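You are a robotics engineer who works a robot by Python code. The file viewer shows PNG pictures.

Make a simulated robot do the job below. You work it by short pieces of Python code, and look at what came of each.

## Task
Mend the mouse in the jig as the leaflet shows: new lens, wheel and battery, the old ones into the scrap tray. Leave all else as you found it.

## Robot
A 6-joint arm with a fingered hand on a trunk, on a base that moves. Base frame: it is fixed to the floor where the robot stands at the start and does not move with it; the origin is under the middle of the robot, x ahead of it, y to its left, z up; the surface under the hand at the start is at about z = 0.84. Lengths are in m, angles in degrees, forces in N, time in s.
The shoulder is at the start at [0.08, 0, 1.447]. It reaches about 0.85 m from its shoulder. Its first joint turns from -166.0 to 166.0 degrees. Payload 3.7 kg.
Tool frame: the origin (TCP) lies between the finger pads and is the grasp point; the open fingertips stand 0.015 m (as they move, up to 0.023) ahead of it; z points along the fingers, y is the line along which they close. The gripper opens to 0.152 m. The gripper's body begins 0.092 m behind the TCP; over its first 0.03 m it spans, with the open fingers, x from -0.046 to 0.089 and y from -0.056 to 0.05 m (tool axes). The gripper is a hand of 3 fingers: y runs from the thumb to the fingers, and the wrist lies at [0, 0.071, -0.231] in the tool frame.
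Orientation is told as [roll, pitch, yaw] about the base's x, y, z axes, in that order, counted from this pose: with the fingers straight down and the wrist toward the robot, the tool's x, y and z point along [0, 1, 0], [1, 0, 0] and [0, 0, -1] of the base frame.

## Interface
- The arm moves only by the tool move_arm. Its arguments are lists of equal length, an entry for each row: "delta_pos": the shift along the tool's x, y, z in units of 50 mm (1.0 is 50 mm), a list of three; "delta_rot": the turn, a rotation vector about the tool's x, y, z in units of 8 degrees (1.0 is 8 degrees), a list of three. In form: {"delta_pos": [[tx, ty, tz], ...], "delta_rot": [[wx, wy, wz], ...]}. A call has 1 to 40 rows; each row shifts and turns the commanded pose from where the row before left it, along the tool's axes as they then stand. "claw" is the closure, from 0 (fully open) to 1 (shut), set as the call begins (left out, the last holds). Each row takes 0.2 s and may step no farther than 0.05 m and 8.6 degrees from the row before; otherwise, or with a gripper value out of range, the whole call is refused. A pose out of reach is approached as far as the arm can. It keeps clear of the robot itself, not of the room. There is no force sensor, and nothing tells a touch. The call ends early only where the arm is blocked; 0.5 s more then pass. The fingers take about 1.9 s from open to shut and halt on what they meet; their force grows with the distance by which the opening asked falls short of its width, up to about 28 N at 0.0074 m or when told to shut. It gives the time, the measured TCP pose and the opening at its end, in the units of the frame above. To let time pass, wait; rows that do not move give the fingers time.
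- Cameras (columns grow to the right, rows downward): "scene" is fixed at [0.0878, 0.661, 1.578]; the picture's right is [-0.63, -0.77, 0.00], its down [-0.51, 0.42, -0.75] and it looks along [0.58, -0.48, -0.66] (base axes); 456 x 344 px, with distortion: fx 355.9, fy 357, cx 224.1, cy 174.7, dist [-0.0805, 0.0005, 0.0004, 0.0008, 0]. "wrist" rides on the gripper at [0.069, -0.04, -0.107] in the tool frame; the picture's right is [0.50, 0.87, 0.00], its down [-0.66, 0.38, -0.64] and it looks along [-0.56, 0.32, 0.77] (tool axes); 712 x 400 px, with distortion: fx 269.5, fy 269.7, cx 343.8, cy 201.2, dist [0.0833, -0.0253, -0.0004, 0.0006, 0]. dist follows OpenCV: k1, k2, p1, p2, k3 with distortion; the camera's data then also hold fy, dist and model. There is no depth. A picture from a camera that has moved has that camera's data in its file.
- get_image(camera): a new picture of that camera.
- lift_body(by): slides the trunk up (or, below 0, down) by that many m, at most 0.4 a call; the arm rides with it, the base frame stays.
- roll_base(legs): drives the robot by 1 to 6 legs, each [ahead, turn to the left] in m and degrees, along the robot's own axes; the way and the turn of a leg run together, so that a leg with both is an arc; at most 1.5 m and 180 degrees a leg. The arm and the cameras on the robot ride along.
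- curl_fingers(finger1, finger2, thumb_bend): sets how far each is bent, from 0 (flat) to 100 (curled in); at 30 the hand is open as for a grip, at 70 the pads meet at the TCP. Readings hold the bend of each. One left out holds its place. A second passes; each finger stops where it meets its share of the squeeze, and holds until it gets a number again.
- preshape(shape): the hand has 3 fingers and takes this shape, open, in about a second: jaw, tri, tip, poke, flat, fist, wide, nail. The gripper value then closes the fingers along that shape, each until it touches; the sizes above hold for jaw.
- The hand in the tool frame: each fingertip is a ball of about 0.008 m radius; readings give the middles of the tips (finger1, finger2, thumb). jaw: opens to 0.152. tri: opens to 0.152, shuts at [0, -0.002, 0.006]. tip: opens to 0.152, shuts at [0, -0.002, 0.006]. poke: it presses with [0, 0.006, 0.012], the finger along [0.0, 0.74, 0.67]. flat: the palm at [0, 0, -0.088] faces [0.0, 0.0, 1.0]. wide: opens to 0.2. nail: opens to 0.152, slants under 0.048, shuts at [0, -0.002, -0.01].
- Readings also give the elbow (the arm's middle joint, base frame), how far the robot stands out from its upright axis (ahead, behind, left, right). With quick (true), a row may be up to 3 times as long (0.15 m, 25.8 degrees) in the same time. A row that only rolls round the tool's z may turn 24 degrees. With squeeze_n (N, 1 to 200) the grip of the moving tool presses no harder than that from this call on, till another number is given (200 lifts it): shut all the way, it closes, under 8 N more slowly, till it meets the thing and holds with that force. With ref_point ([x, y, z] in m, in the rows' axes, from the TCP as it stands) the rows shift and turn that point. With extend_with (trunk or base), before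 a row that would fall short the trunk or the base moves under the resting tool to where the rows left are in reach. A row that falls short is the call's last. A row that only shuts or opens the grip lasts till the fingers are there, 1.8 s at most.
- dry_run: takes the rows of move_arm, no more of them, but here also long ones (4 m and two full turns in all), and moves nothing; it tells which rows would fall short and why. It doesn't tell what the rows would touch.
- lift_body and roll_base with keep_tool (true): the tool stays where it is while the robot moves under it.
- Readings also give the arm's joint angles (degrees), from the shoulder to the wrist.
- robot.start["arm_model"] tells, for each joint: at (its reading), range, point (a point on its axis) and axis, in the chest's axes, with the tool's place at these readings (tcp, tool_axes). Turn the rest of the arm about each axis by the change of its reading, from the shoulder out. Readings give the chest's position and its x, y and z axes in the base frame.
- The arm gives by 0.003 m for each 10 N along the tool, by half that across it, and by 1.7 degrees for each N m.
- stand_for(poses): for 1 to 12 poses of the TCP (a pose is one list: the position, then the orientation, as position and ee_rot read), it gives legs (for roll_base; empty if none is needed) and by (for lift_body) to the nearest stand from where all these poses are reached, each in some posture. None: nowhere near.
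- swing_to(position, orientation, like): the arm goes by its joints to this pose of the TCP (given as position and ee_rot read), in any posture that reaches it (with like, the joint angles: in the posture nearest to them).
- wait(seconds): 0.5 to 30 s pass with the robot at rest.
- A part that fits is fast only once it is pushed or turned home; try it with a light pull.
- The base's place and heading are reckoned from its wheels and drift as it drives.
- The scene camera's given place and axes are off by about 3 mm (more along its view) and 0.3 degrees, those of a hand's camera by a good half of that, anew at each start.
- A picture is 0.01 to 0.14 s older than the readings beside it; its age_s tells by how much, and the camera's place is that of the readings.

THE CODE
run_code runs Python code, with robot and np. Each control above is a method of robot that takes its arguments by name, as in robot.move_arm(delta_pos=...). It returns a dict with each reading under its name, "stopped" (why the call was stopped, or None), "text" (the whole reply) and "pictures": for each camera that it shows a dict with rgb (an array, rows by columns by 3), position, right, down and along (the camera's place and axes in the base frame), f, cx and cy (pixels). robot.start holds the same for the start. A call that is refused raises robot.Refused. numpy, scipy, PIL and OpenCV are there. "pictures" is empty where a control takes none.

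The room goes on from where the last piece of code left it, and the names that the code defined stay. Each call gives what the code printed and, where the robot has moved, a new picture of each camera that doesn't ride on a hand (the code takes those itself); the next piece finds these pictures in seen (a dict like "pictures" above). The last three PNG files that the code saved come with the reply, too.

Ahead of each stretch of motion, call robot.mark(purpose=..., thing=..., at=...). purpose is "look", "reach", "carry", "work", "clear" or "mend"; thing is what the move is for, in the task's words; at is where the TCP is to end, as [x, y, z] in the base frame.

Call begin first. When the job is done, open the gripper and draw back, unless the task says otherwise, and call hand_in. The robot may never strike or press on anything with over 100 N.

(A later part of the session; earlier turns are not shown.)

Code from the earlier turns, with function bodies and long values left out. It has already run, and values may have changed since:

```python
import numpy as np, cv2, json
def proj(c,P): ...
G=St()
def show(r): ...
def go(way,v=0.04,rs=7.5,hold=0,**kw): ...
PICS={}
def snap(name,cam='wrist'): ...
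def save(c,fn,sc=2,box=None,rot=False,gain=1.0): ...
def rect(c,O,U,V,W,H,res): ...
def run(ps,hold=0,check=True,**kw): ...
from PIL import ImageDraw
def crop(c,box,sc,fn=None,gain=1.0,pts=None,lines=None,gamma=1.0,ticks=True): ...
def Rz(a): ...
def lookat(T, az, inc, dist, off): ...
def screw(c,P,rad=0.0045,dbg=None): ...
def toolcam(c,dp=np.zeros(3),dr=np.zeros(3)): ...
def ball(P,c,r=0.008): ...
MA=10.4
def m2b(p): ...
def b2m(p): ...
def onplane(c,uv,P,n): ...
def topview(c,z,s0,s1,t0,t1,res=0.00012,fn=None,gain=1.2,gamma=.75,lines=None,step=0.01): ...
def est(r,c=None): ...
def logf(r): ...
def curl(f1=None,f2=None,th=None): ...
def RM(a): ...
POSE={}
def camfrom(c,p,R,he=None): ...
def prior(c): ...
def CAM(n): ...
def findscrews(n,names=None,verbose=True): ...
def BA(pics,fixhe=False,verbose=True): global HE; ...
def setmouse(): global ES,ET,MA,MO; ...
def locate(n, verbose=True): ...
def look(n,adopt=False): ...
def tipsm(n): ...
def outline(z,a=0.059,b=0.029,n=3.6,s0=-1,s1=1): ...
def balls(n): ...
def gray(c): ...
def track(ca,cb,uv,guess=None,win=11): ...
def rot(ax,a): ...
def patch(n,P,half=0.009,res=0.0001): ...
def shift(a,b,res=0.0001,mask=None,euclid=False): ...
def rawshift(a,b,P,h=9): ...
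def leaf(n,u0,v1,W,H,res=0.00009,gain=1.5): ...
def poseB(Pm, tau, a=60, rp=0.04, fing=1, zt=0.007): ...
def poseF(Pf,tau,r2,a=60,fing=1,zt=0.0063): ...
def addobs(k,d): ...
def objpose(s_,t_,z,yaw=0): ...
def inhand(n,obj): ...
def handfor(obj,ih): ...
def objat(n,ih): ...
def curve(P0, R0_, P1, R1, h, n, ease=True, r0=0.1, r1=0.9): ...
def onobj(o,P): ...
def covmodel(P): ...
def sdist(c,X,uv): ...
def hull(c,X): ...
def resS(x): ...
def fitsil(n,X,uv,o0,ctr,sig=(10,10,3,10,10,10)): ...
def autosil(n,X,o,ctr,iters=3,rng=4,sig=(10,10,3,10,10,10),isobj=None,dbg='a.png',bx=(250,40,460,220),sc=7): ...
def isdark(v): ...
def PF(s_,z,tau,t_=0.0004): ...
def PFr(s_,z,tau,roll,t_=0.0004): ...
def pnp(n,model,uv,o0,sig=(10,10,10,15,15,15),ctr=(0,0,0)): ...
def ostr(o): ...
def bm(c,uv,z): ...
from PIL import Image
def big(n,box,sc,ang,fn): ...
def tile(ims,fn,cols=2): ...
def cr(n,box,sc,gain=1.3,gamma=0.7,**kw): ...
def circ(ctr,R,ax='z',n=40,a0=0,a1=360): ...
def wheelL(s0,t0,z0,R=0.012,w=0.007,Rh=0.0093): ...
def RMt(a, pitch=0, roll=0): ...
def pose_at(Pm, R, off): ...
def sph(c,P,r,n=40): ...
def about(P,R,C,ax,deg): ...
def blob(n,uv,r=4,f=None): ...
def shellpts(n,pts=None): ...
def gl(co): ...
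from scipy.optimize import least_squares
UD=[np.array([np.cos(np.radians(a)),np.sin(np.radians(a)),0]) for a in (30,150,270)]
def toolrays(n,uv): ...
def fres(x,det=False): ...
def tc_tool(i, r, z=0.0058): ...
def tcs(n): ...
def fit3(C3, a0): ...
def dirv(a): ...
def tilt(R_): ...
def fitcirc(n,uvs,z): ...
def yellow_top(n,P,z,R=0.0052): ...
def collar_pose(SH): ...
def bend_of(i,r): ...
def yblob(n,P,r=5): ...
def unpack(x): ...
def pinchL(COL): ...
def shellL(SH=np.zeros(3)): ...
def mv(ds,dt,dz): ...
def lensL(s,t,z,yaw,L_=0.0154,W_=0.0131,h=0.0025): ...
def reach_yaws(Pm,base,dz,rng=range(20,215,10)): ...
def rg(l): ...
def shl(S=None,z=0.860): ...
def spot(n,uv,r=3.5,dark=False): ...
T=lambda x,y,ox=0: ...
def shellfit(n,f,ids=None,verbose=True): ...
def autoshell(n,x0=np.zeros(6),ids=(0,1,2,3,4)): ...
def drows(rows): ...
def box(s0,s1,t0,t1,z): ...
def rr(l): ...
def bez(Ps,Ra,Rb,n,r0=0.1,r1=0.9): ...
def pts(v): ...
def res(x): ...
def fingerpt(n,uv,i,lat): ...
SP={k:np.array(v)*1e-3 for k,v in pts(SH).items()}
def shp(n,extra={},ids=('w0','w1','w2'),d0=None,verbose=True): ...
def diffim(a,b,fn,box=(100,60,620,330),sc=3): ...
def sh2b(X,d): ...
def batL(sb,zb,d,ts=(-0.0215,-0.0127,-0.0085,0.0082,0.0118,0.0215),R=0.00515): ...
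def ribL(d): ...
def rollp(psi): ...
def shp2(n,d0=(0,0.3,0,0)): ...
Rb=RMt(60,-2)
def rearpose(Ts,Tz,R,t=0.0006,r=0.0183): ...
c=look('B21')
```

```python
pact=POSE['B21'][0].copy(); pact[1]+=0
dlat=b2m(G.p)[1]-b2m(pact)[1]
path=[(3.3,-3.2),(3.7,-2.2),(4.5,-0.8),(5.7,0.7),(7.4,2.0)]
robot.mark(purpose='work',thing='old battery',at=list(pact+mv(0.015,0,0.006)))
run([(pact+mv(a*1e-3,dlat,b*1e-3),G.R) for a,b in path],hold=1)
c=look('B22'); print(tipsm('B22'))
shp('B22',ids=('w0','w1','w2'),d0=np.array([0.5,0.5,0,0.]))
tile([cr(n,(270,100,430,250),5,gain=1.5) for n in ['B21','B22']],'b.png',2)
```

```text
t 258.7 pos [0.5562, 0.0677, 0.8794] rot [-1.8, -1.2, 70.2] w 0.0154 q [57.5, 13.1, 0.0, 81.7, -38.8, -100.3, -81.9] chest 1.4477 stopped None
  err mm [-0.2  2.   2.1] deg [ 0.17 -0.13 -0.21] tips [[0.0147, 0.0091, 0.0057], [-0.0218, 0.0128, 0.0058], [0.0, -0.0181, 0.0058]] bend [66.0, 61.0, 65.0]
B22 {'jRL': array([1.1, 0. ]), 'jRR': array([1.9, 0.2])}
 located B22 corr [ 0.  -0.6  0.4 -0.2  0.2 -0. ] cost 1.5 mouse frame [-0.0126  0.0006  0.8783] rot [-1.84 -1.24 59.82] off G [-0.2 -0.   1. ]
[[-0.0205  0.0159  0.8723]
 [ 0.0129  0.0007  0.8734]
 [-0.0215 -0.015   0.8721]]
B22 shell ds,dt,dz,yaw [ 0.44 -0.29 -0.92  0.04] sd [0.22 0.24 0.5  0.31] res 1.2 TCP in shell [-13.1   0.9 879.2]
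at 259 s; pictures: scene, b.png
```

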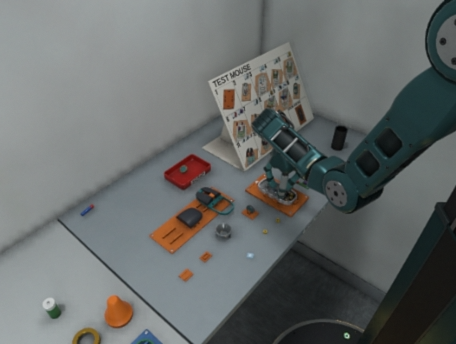

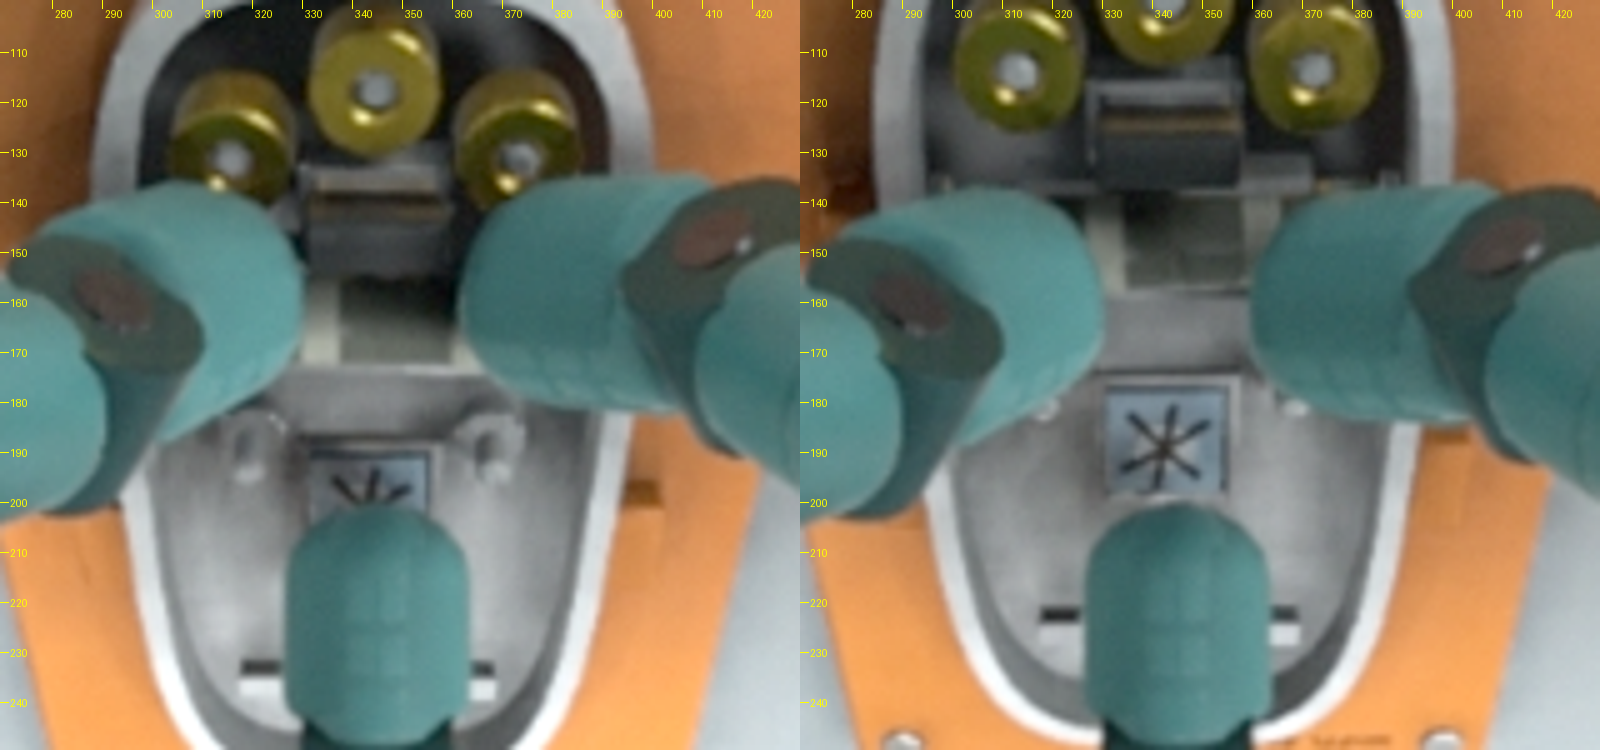

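```python
def shelltop(n,d,z,s0,s1,t0,t1,res=0.00008,gain=1.6):
    c=CAM(n); Rr=Rz(d[3]); o=m2b(np.array([s1,t1,z])@Rr.T+np.r_[d[:3]]*1e-3)
    es=Rz(MA+d[3])@[1,0,0]; et=Rz(MA+d[3])@[0,1,0]
    a=rect(c,o,-et,-es,t1-t0,s1-s0,res).astype(float)/255
    im=Image.fromarray((np.clip(a*gain,0,1)**0.75*255).astype(np.uint8));dr=ImageDraw.Draw(im)
    for s_ in np.arange(np.ceil(s0/0.005)*0.005,s1,0.005):
        for t_ in np.arange(np.ceil(t0/0.005)*0.005,t1,0.005):
            x,y=(t1-t_)/res,(s1-s_)/res; dr.line([x-3,y,x+3,y],fill='yellow');dr.line([x,y-3,x,y+3],fill='yellow')
        dr.text((2,(s1-s_)/res-5),'%.0f'%(s_*1000),fill='yellow')
    for t_ in np.arange(np.ceil(t0/0.005)*0.005,t1,0.005): dr.text(((t1-t_)/res-6,2),'%.0f'%(t_*1000),fill='yellow')
    dr.text((40,im.size[1]-14),n,fill='red')
    return np.array(im)
def shflat(n,ids=('w0','w1','w2'),d0=(0,0.4,0)):
    def X(d,ks): return m2b(np.array([SP[k] for k in ks])@Rz(d[2]).T+np.r_[d[:2]*1e-3,0])
    d=np.array(d0,float)
    for it in range(2):
        o=np.array([spot(n,u,4.5) for u in proj(CAM(n),X(d,ids))])
        d=least_squares(lambda d:np.r_[((proj(CAM(n),X(d,ids))-o)/0.25).ravel(),d[2]/1.0],d,loss='soft_l1').x
    return np.array([d[0],d[1],0,d[2]])
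ims=[]
for n in ['P1','Q7','W0','B0','B4','B7','B8','B13','B14','B19','B21','B22']:
    ims.append(shelltop(n,shflat(n),0.857,-0.032,-0.009,-0.027,0.027,0.0001))
tile(ims,'b.png',3)
```

```text
at 259 s; pictures: b.png
```

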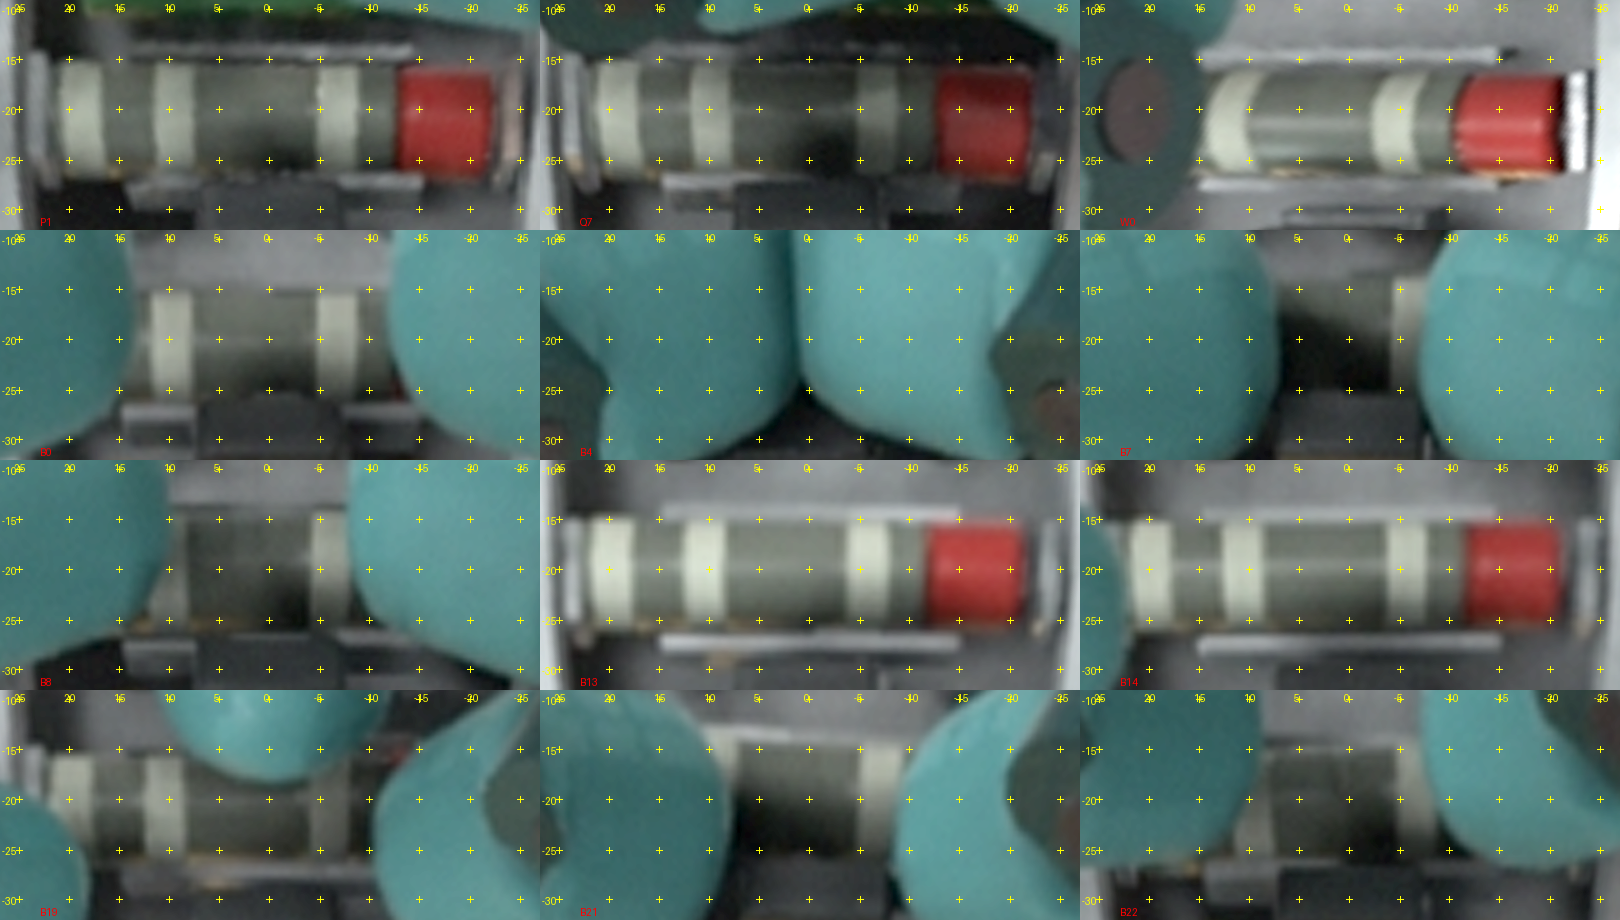

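```python
robot.mark(purpose='mend',thing='old battery',at=list(m2b([-0.019,0,0.872])))
G.p,G.R=POSE['B22'][0].copy()-[0,0,0.001],POSE['B22'][1].copy()
run([(G.p+mv(-0.001,0,0.003),G.R)])
curl(64.8,66.5,64.8)
Rb=RMt(60,9)
go([rearpose(-0.0308,0.8725,Rb,r=0.0187)+(0.003,),rearpose(-0.0308,0.8672,Rb,r=0.0187)+(0.0025,),rearpose(-0.0278,0.8662,Rb,r=0.0187)+(0.001,)],rs=4,hold=1)
c=look('B23'); print(tipsm('B23'))
shp('B23',ids=('w1',),extra=dict(pL=spot('B23',proj(c,m2b(SP['pL'][None]+[0.0005,0.0005,0]))[0],2.5)),d0=np.array([0.5,0.5,0,0.]))
tile([cr(n,(270,100,430,250),5,gain=1.5) for n in ['B18','B23']],'b.png',2)
```

```text
t 259.2 pos [0.557, 0.0661, 0.8819] rot [-1.9, -1.2, 70.1] w 0.0154 q [57.4, 13.0, 0.0, 82.6, -38.9, -101.0, -82.3] chest 1.4477 stopped None
  err mm [1.7 0.6 1.6] deg [-0.06 -0.04 -0.11] tips [[0.0147, 0.0091, 0.0057], [-0.0218, 0.0128, 0.0058], [0.0, -0.0181, 0.0058]] bend [66.0, 61.0, 65.0]
t 260.1 pos [0.5569, 0.066, 0.8818] rot [-1.9, -1.2, 70.1] w 0.0188 q [57.4, 12.9, 0.0, 82.6, -38.9, -101.0, -82.3] chest 1.4477 stopped None
  err mm [1.6 0.5 1.5] deg [-0.06 -0.04 -0.11] tips [[0.0161, 0.0089, 0.0061], [-0.0143, 0.0084, 0.0065], [-0.0004, -0.0203, 0.0059]] bend [64.0, 66.0, 64.0]
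[(64.0, np.float64(0.0184), 0.0061), (66.0, np.float64(0.0166), 0.0065), (64.0, np.float64(0.0203), 0.0059)]
t 262.8 pos [0.5499, 0.0659, 0.8725] rot [7.8, 4.6, 70.4] w 0.0178 q [55.6, 20.4, 0.0, 67.2, -42.5, -104.1, -82.8] chest 1.4477 stopped None
  err mm [-1.5  1.1  1.8] deg [-0.11  0.03 -0.3 ] tips [[0.0161, 0.0089, 0.0061], [-0.0143, 0.0084, 0.0065], [-0.0003, -0.0194, 0.0065]] bend [65.0, 66.0, 65.0]
B23 {'jFR': array([-0.4, -0.5]), 'jFL': array([-0.3, -0.2]), 'jRL': array([-0.6, -0.9]), 'jRR': array([ 0. , -1.2])}
 located B23 corr [ 0.3  0.2  0.2 -0.3  1.1  0.8] cost 2.7 mouse frame [-0.0183  0.0011  0.8722] rot [ 7.74  4.67 60.08] off G [-0.8  0.4  1.6]
[[-0.0286  0.0169  0.8676]
 [-0.0029  0.0011  0.8632]
 [-0.0287 -0.0158  0.8673]]
B23 shell ds,dt,dz,yaw [ 0.08  0.17 -0.01  0.44] sd [0.18 0.14 0.42 0.22] res 0.1 TCP in shell [-18.4   1.1 872.2]
at 263 s; pictures: scene, b.png
```

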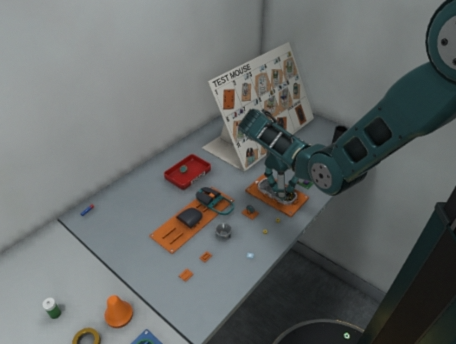

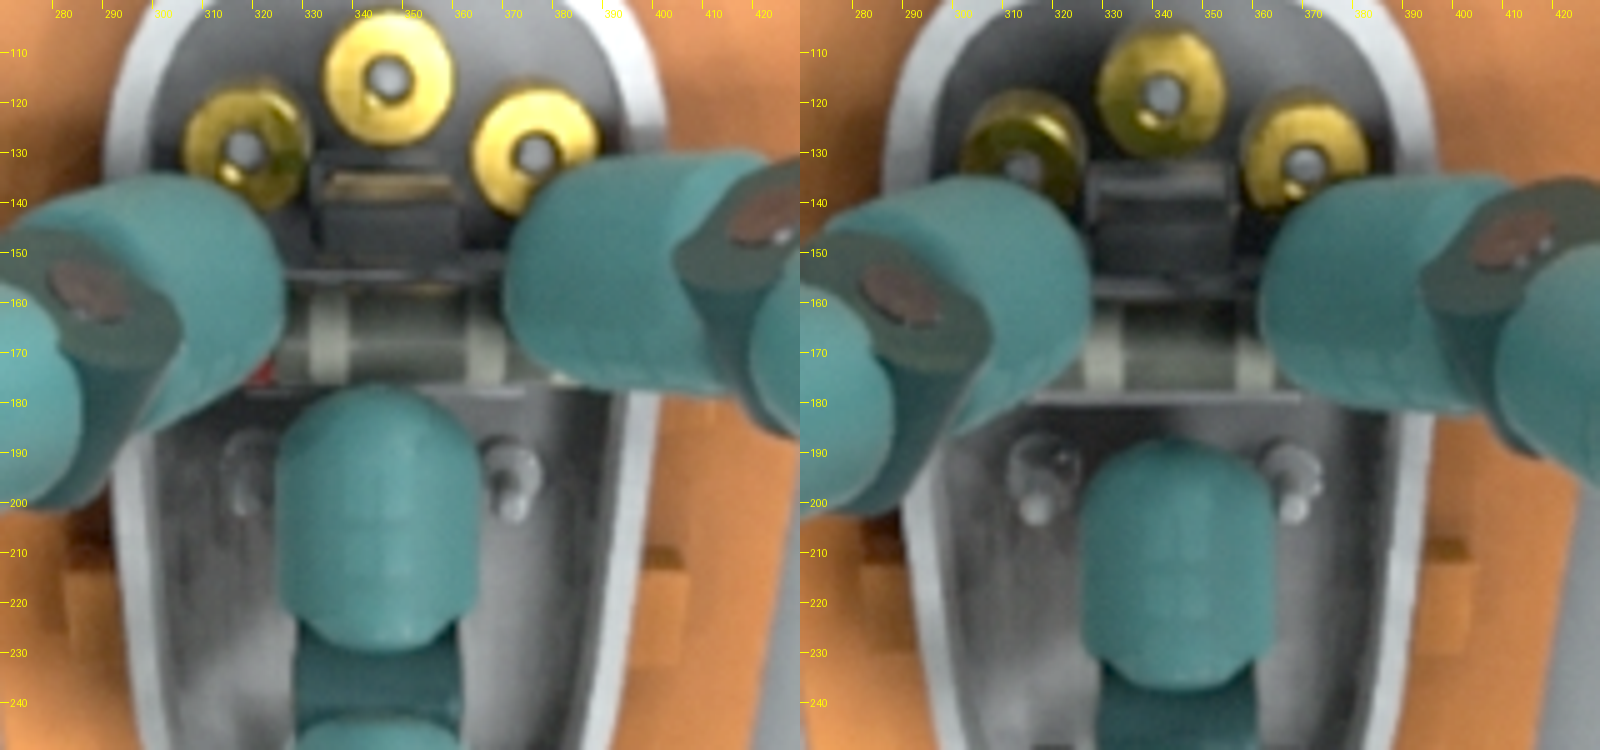

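```python
curl(64.8,70.7,64.8)
c=look('B24'); print(tipsm('B24'))
tile([cr(n,(290,120,410,220),6,gain=1.5) for n in ['B23','B24']],'b.png',2)
```

```text
t 264.1 pos [0.5502, 0.0659, 0.8726] rot [7.7, 4.6, 70.5] w 0.0185 q [55.6, 20.4, 0.0, 67.3, -42.5, -104.1, -82.9] chest 1.4477 stopped None
  err mm [-1.2  1.1  1.9] deg [-0.14 -0.07 -0.19] tips [[0.0169, 0.01, 0.0072], [-0.0068, 0.0042, 0.0071], [-0.0003, -0.0194, 0.0065]] bend [64.0, 70.0, 65.0]
[(64.0, np.float64(0.0196), 0.0072), (70.0, np.float64(0.008), 0.0071), (65.0, np.float64(0.0194), 0.0065)]
B24 {'jFR': array([-0.6, -0.4]), 'jRL': array([-0.7, -1. ]), 'jRR': array([-0.2, -1.1])}
 located B24 corr [0.3 0.3 0.3 0.1 0.9 0.6] cost 2.4 mouse frame [-0.018   0.0011  0.8724] rot [ 7.68  4.62 60.15] off G [-0.4  0.4  1.7]
[[-0.0286  0.0182  0.8667]
 [-0.0112  0.0013  0.8641]
 [-0.0283 -0.0158  0.8675]]
at 264 s; pictures: scene, b.png
```

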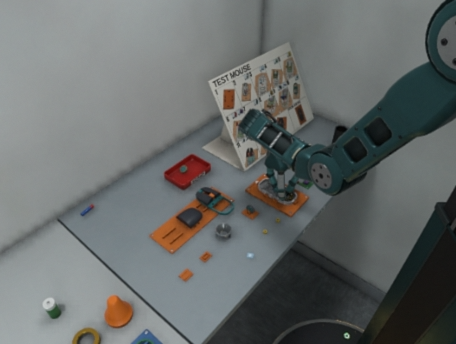

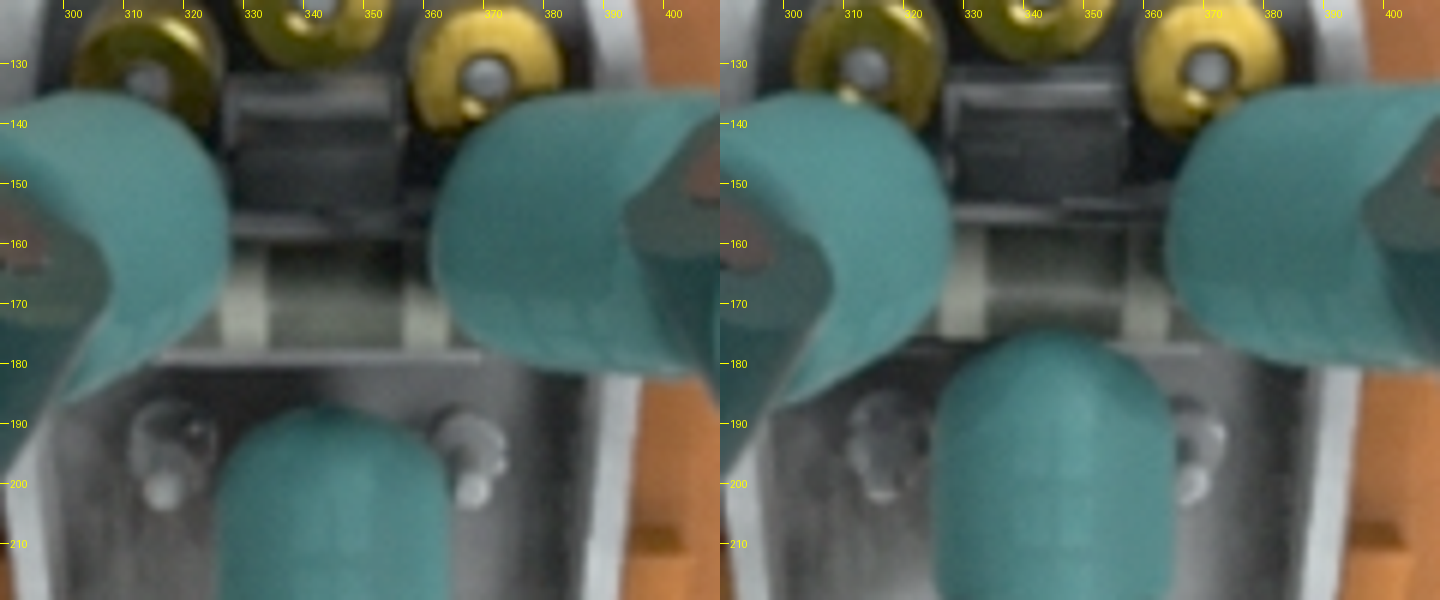

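```python
curl(65.1,71.5,65.0)
c=look('B25')
robot.mark(purpose='carry',thing='old battery',at=list(G.p+mv(0,0,0.006)))
go([(G.p+mv(0.0,0,0.0065),G.R,0.0022)])
c=look('B26'); print(tipsm('B26'))
tile([cr(n,(290,110,410,220),6,gain=1.5) for n in ['B25','B26']],'b.png',2)
```

```text
t 265.9 pos [0.5508, 0.0662, 0.8705] rot [7.7, 4.4, 70.5] w 0.0178 q [55.7, 20.4, 0.0, 67.1, -42.4, -103.9, -82.8] chest 1.4477 stopped None
  err mm [-0.6  1.4 -0.2] deg [ 0.04 -0.13 -0.19] tips [[0.0169, 0.01, 0.0058], [-0.0065, 0.0037, 0.0051], [-0.0002, -0.0177, 0.0056]] bend [64.0, 70.0, 64.0]
[(64.0, np.float64(0.0196), 0.0058), (70.0, np.float64(0.0075), 0.0051), (64.0, np.float64(0.0177), 0.0056)]
B25 {'jFR': array([-0. , -0.4]), 'jRL': array([ 0.3, -0.8]), 'jRR': array([ 0.9, -1. ])}
 located B25 corr [ 0.3 -0.1  0.3 -0.1  0.9  0.8] cost 2.2 mouse frame [-0.0176  0.0011  0.8718] rot [ 7.71  4.47 60.11] off G [-0.1  0.5  1.1]
t 267.1 pos [0.5515, 0.0662, 0.8785] rot [7.7, 4.5, 70.4] w 0.0177 q [55.8, 20.1, 0.0, 69.1, -42.7, -105.1, -84.0] chest 1.4477 stopped None
  err mm [0.1 1.4 1.3] deg [-0.05 -0.1  -0.29] tips [[0.017, 0.0097, 0.0043], [-0.005, 0.0024, 0.0029], [-0.0002, -0.0167, 0.0064]] bend [64.0, 72.0, 66.0]
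B26 {'jFR': array([0.7, 0.2]), 'jRL': array([1. , 0.8]), 'jRR': array([2. , 0.7])}
 located B26 corr [-0.2 -0.6  0.2 -0.2  0.7  0.8] cost 2.6 mouse frame [-0.0185  0.0003  0.8779] rot [ 7.66  4.52 60.09] off G [-0.8 -0.4  0.8]
[[-0.0288  0.0173  0.8752]
 [-0.0135 -0.0001  0.8742]
 [-0.0276 -0.0142  0.8729]]
at 267 s; pictures: scene, b.png
```

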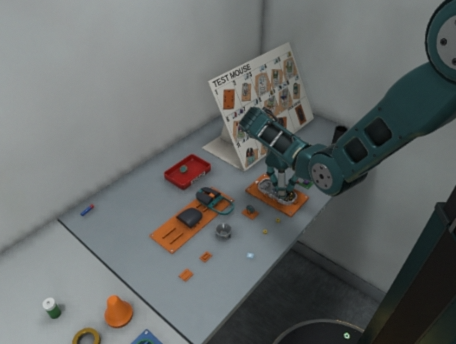

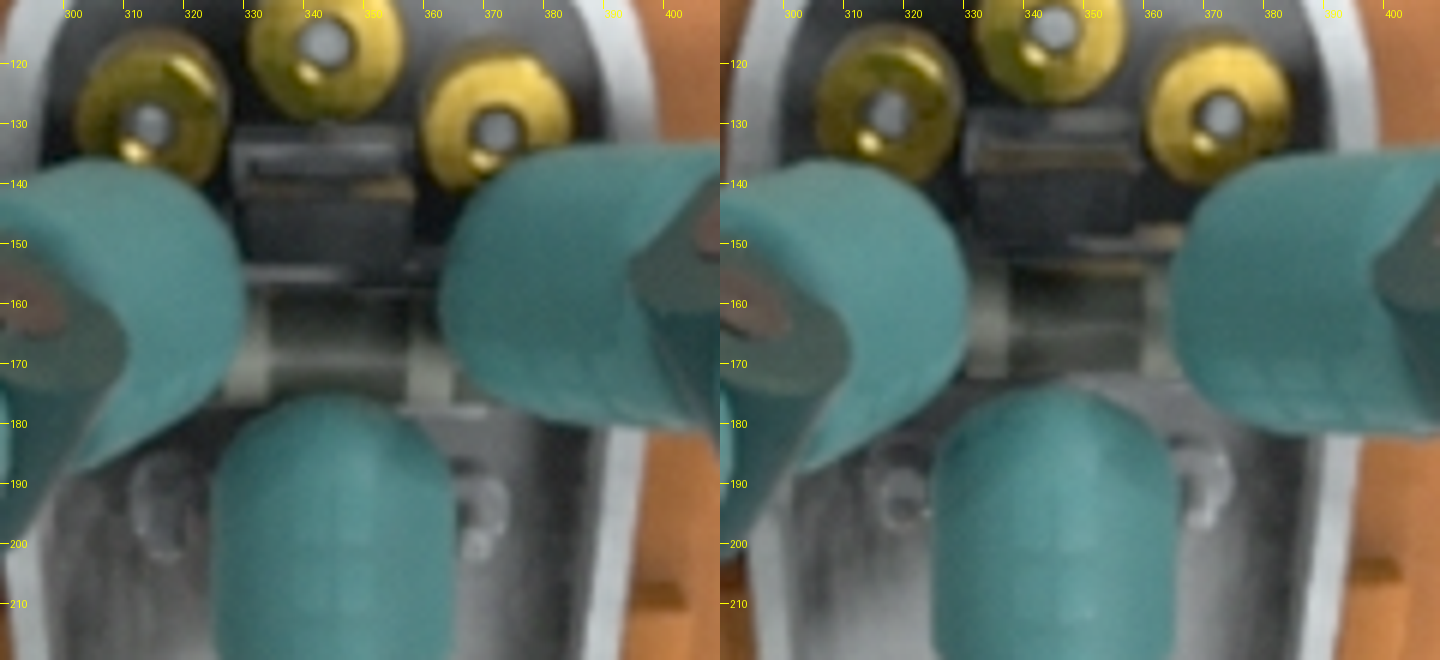

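```python
robot.mark(purpose='mend',thing='old battery',at=list(m2b([-0.008,0,0.86])))
G.p,G.R=POSE['B26'][0].copy()-[0,0,0.0008],POSE['B26'][1].copy()
go([(m2b([-0.009,0.0003,0.893]),RM(60),0.008)],rs=5)
r=robot.preshape(shape='nail');G.last=r;show(r)
run([(G.p,G.R)],hold=4,claw=0.63,squeeze_n=20)
c=look('B27'); print(tipsm('B27')); save(c,'a.png')
```

```text
t 268.6 pos [0.5609, 0.0659, 0.8935] rot [0.1, 0.1, 70.5] w 0.0158 q [56.8, 15.3, 0.0, 81.8, -40.3, -103.8, -84.7] chest 1.4477 stopped None
  err mm [ 1.  -0.2  0.5] deg [-0.06  0.13  0.11] tips [[0.0158, 0.0088, 0.0057], [-0.0059, 0.0025, 0.0054], [-0.0002, -0.0167, 0.0064]] bend [65.0, 71.0, 66.0]
t 269.5 pos [0.5606, 0.066, 0.8933] rot [0.1, 0.2, 70.5] w 0.141 q [56.8, 15.3, 0.0, 81.8, -40.3, -103.8, -84.7] chest 1.4477 stopped None
  err mm [ 0.7 -0.1  0.3] deg [-0.15  0.16  0.11] tips [[0.0698, 0.0407, 0.0068], [-0.0701, 0.0412, 0.0081], [0.0002, -0.0811, 0.0083]] bend [32.0, 32.0, 33.0]
t 272.5 pos [0.5607, 0.066, 0.8933] rot [0.1, 0.2, 70.5] w 0.055 q [56.8, 15.3, 0.0, 81.8, -40.3, -103.8, -84.7] chest 1.4477 stopped None
  err mm [ 0.8 -0.1  0.3] deg [-0.15  0.16  0.11] tips [[0.0317, 0.0178, -0.0039], [-0.0321, 0.0183, -0.005], [-0.0006, -0.0358, -0.0041]] bend [58.0, 58.0, 46.0]
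B27 {'r1': array([-0.6,  0.2])}
 located B27 corr [-0.2  0.3  0.   0.2  0.1  0.5] cost 0.5 mouse frame [-0.0082  0.0005  0.8935] rot [ 0.09  0.16 60.16] off G [0.8 0.3 0.5]
[[-0.0268  0.0317  0.8974]
 [ 0.0288  0.0004  0.8984]
 [-0.0255 -0.0309  0.8977]]
at 273 s; pictures: scene, a.png
```

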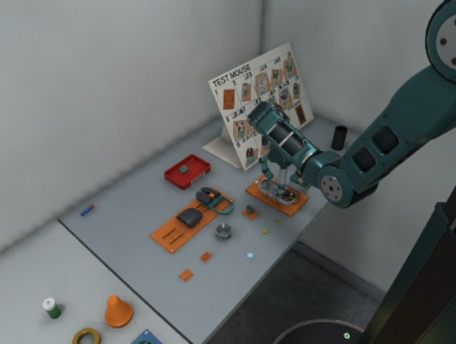

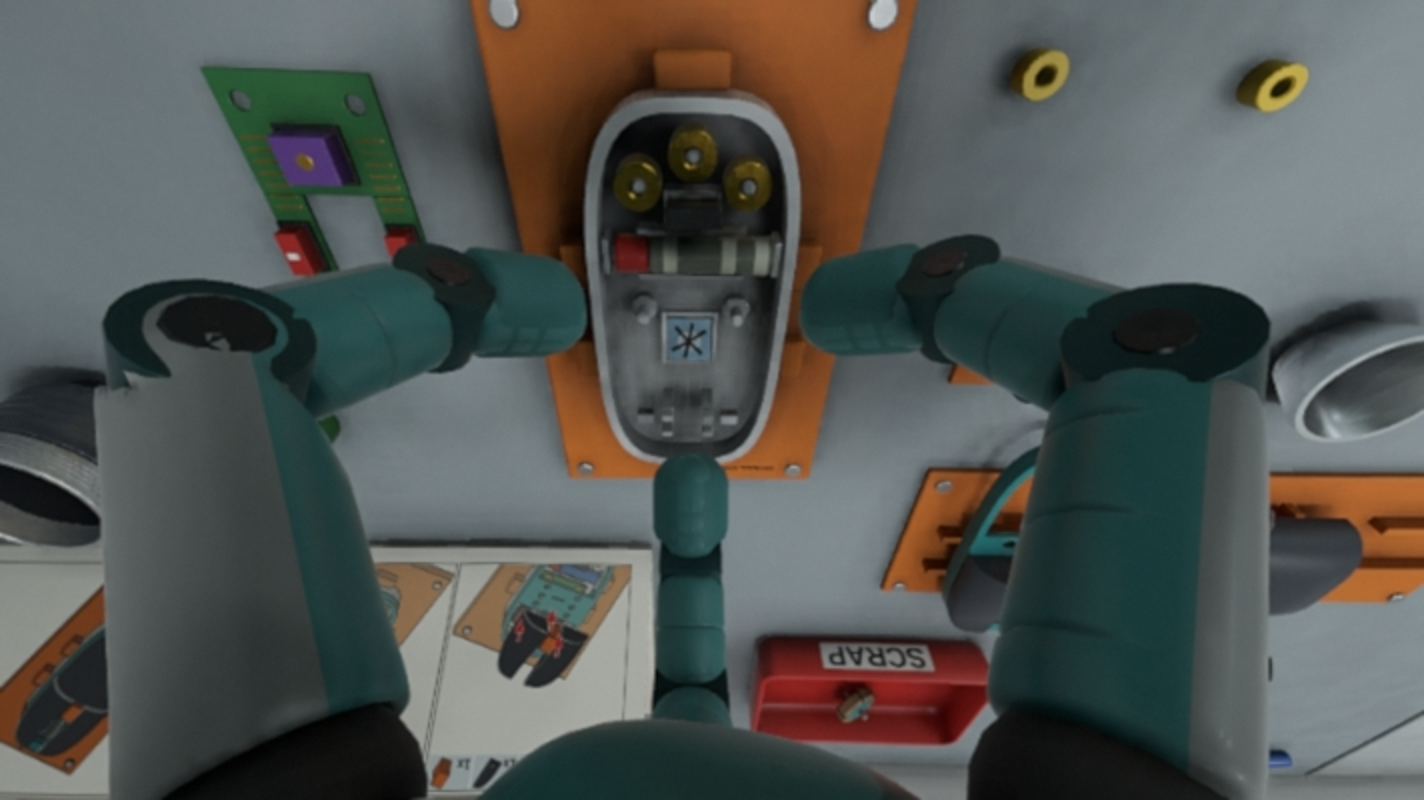

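```python
d=shflat('B27'); print(d)
Image.fromarray(shelltop('B27',d,0.857,-0.032,-0.009,-0.030,0.030,0.00005)).save('a.png')
G.p,G.R=POSE['B27'][0].copy(),POSE['B27'][1].copy()
pe=m2b([-0.0203+0.0118+d[0]*1e-3,d[1]*1e-3+0.0002,0.8600])
robot.mark(purpose='reach',thing='old battery',at=list(pe))
go([(pe+mv(0,0,0.007),RM(60),0.006)],hold=1,claw=0.685,squeeze_n=5)
c=look('B28'); print(tipsm('B28'))
tile([cr('B28',(230,90,460,250),6,gain=1.5)],'b.png',1)
```

```text
[-0.2643  0.7388  0.     -0.3363]
t 274.3 pos [0.5595, 0.0664, 0.867] rot [0.2, 0.2, 70.4] w 0.0487 q [56.8, 15.4, 0.0, 75.8, -39.6, -99.4, -80.8] chest 1.4477 stopped None
  err mm [-0.5 -0.3  0. ] deg [-0.12  0.26  0.01] tips [[0.0282, 0.0159, -0.0108], [-0.0282, 0.0158, -0.0101], [0.0, -0.0327, -0.0091]] bend [62.0, 62.0, 48.0]
B28 {'jRL': array([-0.2, -0.7]), 'jRR': array([ 0.5, -1. ])}
 located B28 corr [ 0.2  0.   0.5 -0.1  0.2  0.6] cost 1.2 mouse frame [-0.0094  0.0005  0.8679] rot [ 0.12  0.19 60.13] off G [-0.6 -0.6  0.9]
[[-0.0259  0.0283  0.8787]
 [ 0.0229  0.0002  0.8778]
 [-0.0257 -0.0279  0.8771]]
at 274 s; pictures: scene, a.png, b.png
```

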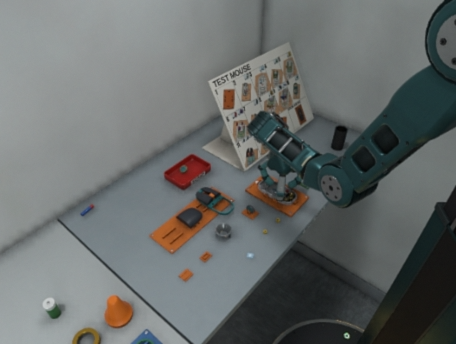

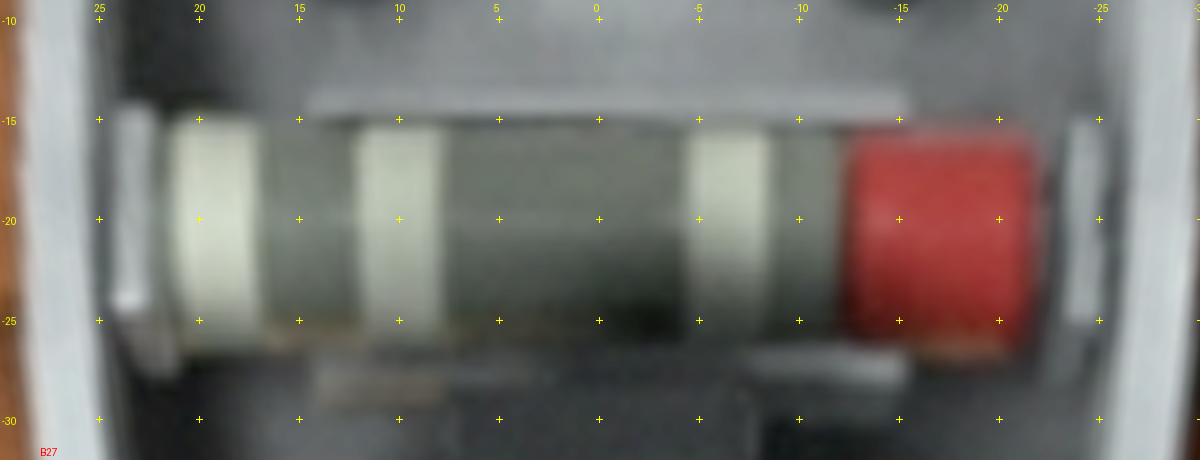

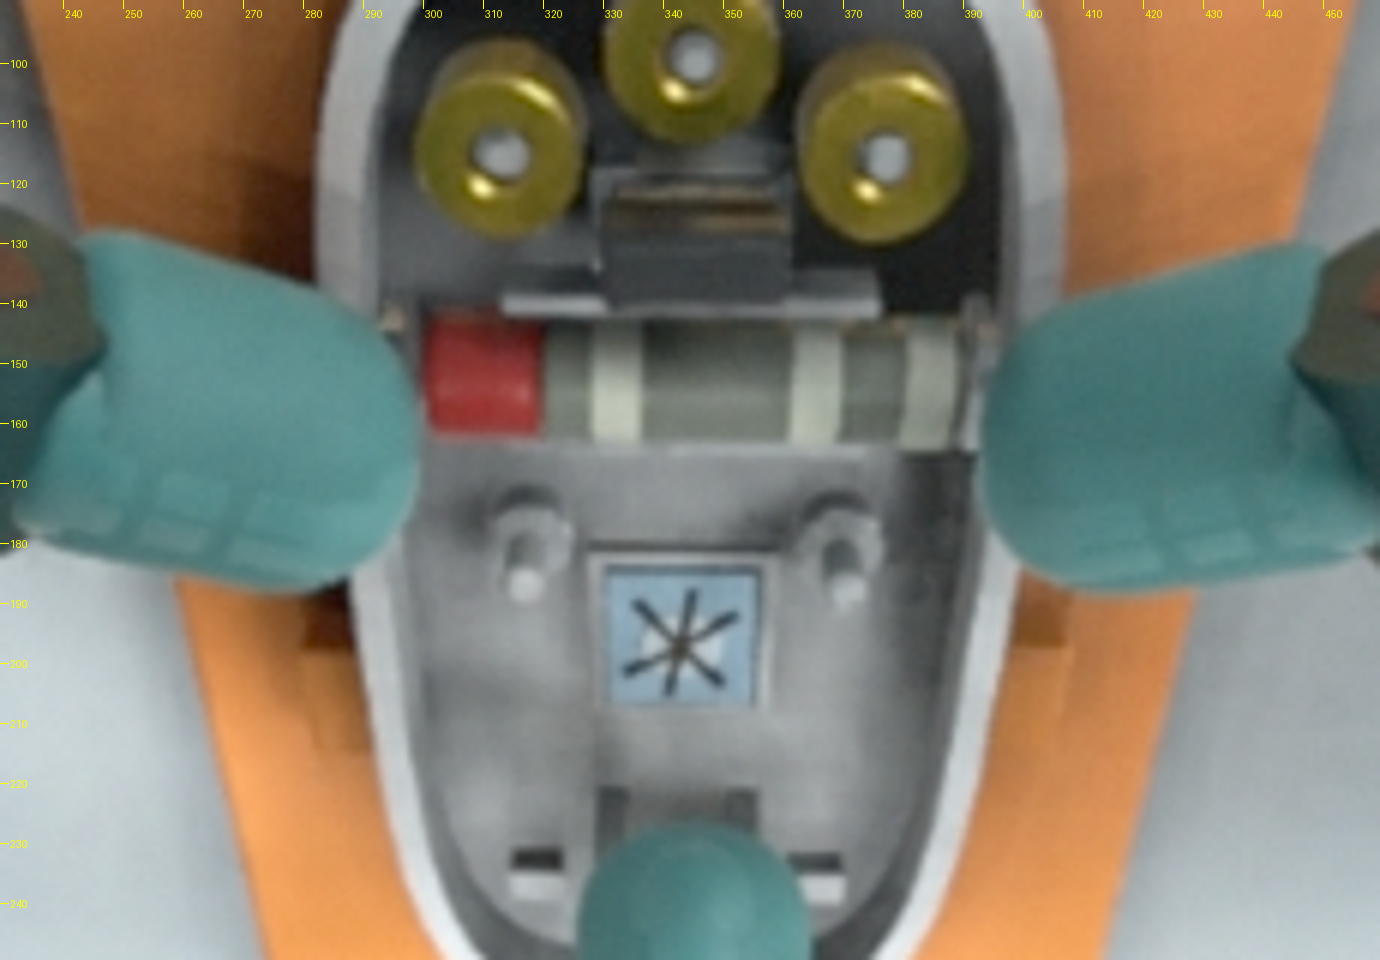

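```python
G.p,G.R=POSE['B28'][0].copy()-[0,0,0.0004],POSE['B28'][1].copy()
Rb=RMt(60,-3.5)
offN=-(-UD[1])*0  # placeholder
offN=np.array([0,0,0.0])+(-UD[1])*0.0118   # point between the two rear nails, at TCP height
pN,_=pose_at(np.array([-0.0210,0.0009,0.8578]),Rb,offN)
go([(pN+mv(0,0,0.004),Rb,0.003),(pN,Rb,0.0014)],hold=1)
c=look('B29'); print(tipsm('B29')); print(shflat('B29'), b2m(POSE['B29'][0]+POSE['B29'][1]@offN))
tile([cr('B29',(230,90,460,250),6,gain=1.5)],'b.png',1)
```

```text
t 276.5 pos [0.5595, 0.0681, 0.8597] rot [-3.1, -2.0, 70.3] w 0.0487 q [57.5, 13.0, 0.0, 77.8, -37.8, -96.2, -78.7] chest 1.4477 stopped None
  err mm [-0.1  1.5  1.2] deg [ 0.21 -0.15 -0.14] tips [[0.0282, 0.0159, -0.0108], [-0.0282, 0.0158, -0.0101], [-0.0001, -0.0312, -0.0101]] bend [62.0, 62.0, 48.0]
B29 {'jRL': array([ 0.8, -0.4]), 'jRR': array([ 2.1, -0.1])}
 located B29 corr [ 0.  -0.5  0.5 -0.1  0.3 -0.2] cost 1.7 mouse frame [-0.0089  0.0013  0.8595] rot [-3.01 -2.05 59.89] off G [0.2 0.4 1. ]
[[-0.026   0.0291  0.8694]
 [ 0.0227  0.0007  0.8717]
 [-0.0251 -0.0258  0.8685]]
[-0.3857  0.0859  0.     -0.4228] [-0.0207  0.0013  0.8588]
at 277 s; pictures: scene, b.png
```

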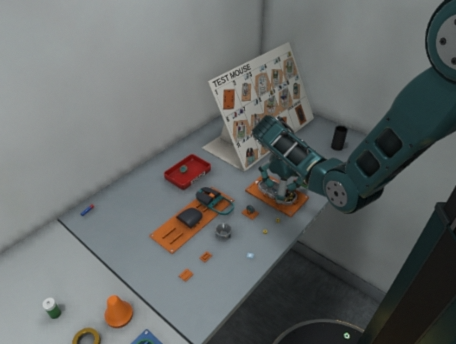

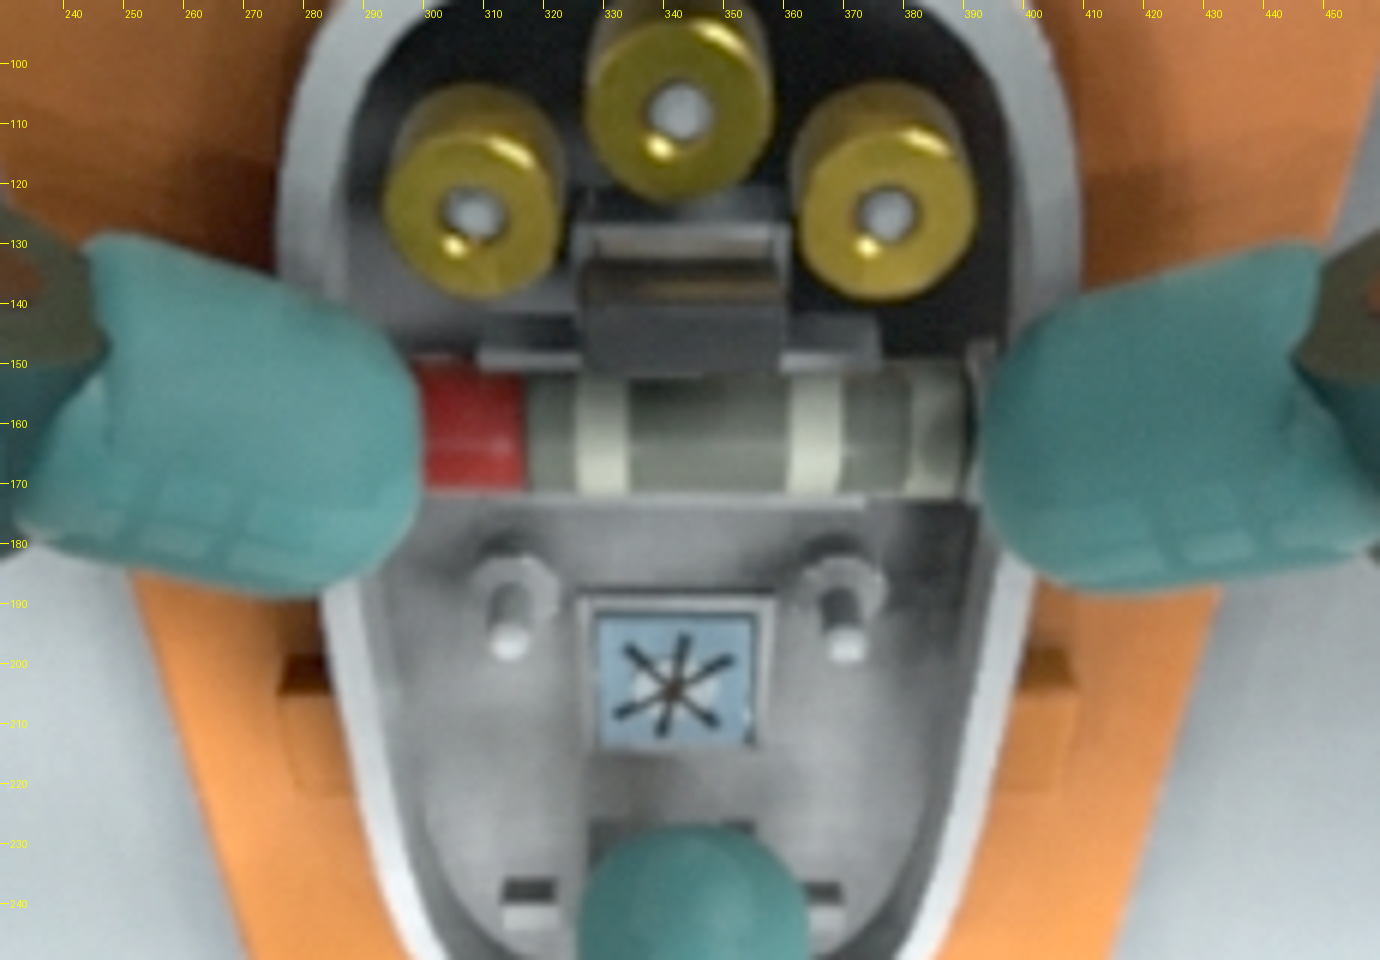

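```python
import inspect
print(G.p, b2m(G.p))
print({k:v for k,v in G.last.items() if k not in ('text','pictures')})
```

```text
[0.5596 0.0666 0.8585] [-0.0092  0.0009  0.8585]
{'stopped': None, 'clock': 276.5, 'position': [0.5595, 0.0681, 0.8597], 'ee_rot': [-3.1, -2.0, 70.3], 'grip_width': 0.0487, 'shape': 'nail', 'bend': [62.0, 62.0, 48.0], 'fingertips': [[0.0282, 0.0159, -0.0108], [-0.0282, 0.0158, -0.0101], [-0.0001, -0.0312, -0.0101]], 'joint angles': [57.5, 13.0, 0.0, 77.8, -37.8, -96.2, -78.7], 'elbow': [0.3095, 0.1626, 1.1246], "joints allow a turn about the tool's z of": [40.0, -80.0], 'trunk travel left (down, up)': [-0.808, 0.032], 'robot x, y, heading': [0.1471, 0.1152, 50.4], 'stands out': [0.342, 0.268, 0.304, 0.407], 'chest position': [0.1474, 0.1158, 1.4477], 'chest axes': [[0.6377, 0.7703, 0.0002], [-0.7703, 0.6377, -0.0001], [-0.0002, -0.0001, 1.0]]}
at 277 s; pictures: none, as the robot has not moved
```

```python
look('B30')
save(PICS['B30'],'b30.png',sc=2,gain=1.3)
print(tipsm('B30'))
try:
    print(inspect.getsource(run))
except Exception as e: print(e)
import dis
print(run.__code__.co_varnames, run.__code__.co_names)
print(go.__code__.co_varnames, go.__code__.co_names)
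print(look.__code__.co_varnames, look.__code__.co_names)
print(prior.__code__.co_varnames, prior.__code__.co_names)
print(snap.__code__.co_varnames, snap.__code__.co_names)
```

```text
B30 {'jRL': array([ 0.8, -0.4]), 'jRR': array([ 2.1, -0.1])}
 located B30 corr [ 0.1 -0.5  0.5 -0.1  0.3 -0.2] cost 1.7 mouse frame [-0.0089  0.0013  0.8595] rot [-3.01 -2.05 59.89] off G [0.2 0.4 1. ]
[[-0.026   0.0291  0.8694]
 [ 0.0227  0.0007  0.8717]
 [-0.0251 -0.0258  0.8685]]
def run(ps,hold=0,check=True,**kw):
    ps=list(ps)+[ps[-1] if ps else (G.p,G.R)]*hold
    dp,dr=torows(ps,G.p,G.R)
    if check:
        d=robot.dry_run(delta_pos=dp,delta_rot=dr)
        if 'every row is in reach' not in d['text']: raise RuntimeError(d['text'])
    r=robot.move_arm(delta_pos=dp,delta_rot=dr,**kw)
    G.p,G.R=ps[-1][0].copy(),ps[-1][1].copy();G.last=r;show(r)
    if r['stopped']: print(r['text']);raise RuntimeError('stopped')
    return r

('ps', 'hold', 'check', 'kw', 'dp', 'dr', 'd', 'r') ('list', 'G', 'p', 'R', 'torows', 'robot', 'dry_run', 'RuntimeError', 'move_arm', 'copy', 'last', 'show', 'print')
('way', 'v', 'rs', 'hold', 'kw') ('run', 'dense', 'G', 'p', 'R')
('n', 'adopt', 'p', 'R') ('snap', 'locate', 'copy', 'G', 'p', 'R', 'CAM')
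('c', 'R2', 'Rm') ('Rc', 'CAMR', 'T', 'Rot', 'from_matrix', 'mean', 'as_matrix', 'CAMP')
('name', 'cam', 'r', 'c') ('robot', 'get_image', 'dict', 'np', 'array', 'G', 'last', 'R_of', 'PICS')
at 277 s; pictures: b30.png
```

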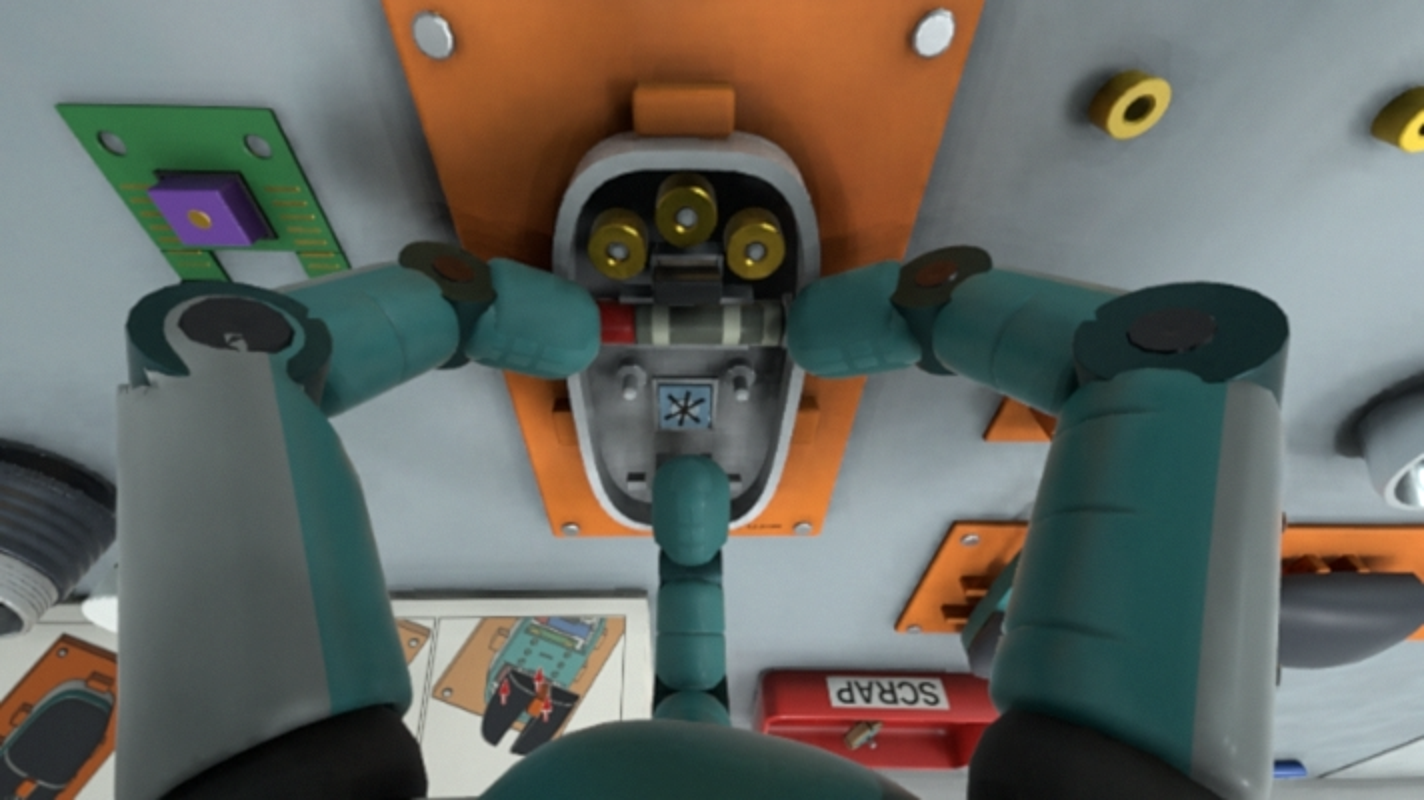

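```python
robot.mark(purpose='reach',thing='old battery',at=list(map(float,G.p+mv(0,-0.0012,0))))
p0=G.p.copy()
run([(p0+mv(0,0,0.0025),G.R),(p0+mv(0.0003,-0.0014,0.0028),G.R),(p0+mv(0.0003,-0.0014,0.001),G.R),(p0+mv(0.0003,-0.0014,-0.0003),G.R)],hold=1)
look('B31');print(tipsm('B31'));print(shflat('B31'))
tile([cr('B30',(270,110,430,230),5),cr('B31',(270,110,430,230),5)],'b31.png')
```

```text
t 277.6 pos [0.5607, 0.0653, 0.8598] rot [-3.1, -2.0, 70.2] w 0.0487 q [57.8, 13.3, 0.0, 77.5, -37.8, -95.9, -78.8] chest 1.4477 stopped None
  err mm [0.6 0.  1.6] deg [ 0.21 -0.15 -0.24] tips [[0.0282, 0.0159, -0.0108], [-0.0282, 0.0158, -0.0101], [-0.0001, -0.0312, -0.0101]] bend [62.0, 62.0, 48.0]
B31 {}
 located B31 corr [0. 0. 0. 0. 0. 0.] cost 0.0 mouse frame [-0.008  -0.0012  0.8591] rot [-3.06 -2.05 59.83] off G [ 1.1 -0.5  0.9]
[[-0.025   0.0267  0.8689]
 [ 0.0236 -0.0017  0.8712]
 [-0.0242 -0.0282  0.868 ]]
[-0.323  -0.1451  0.     -0.2387]
at 278 s; pictures: scene, b31.png
```

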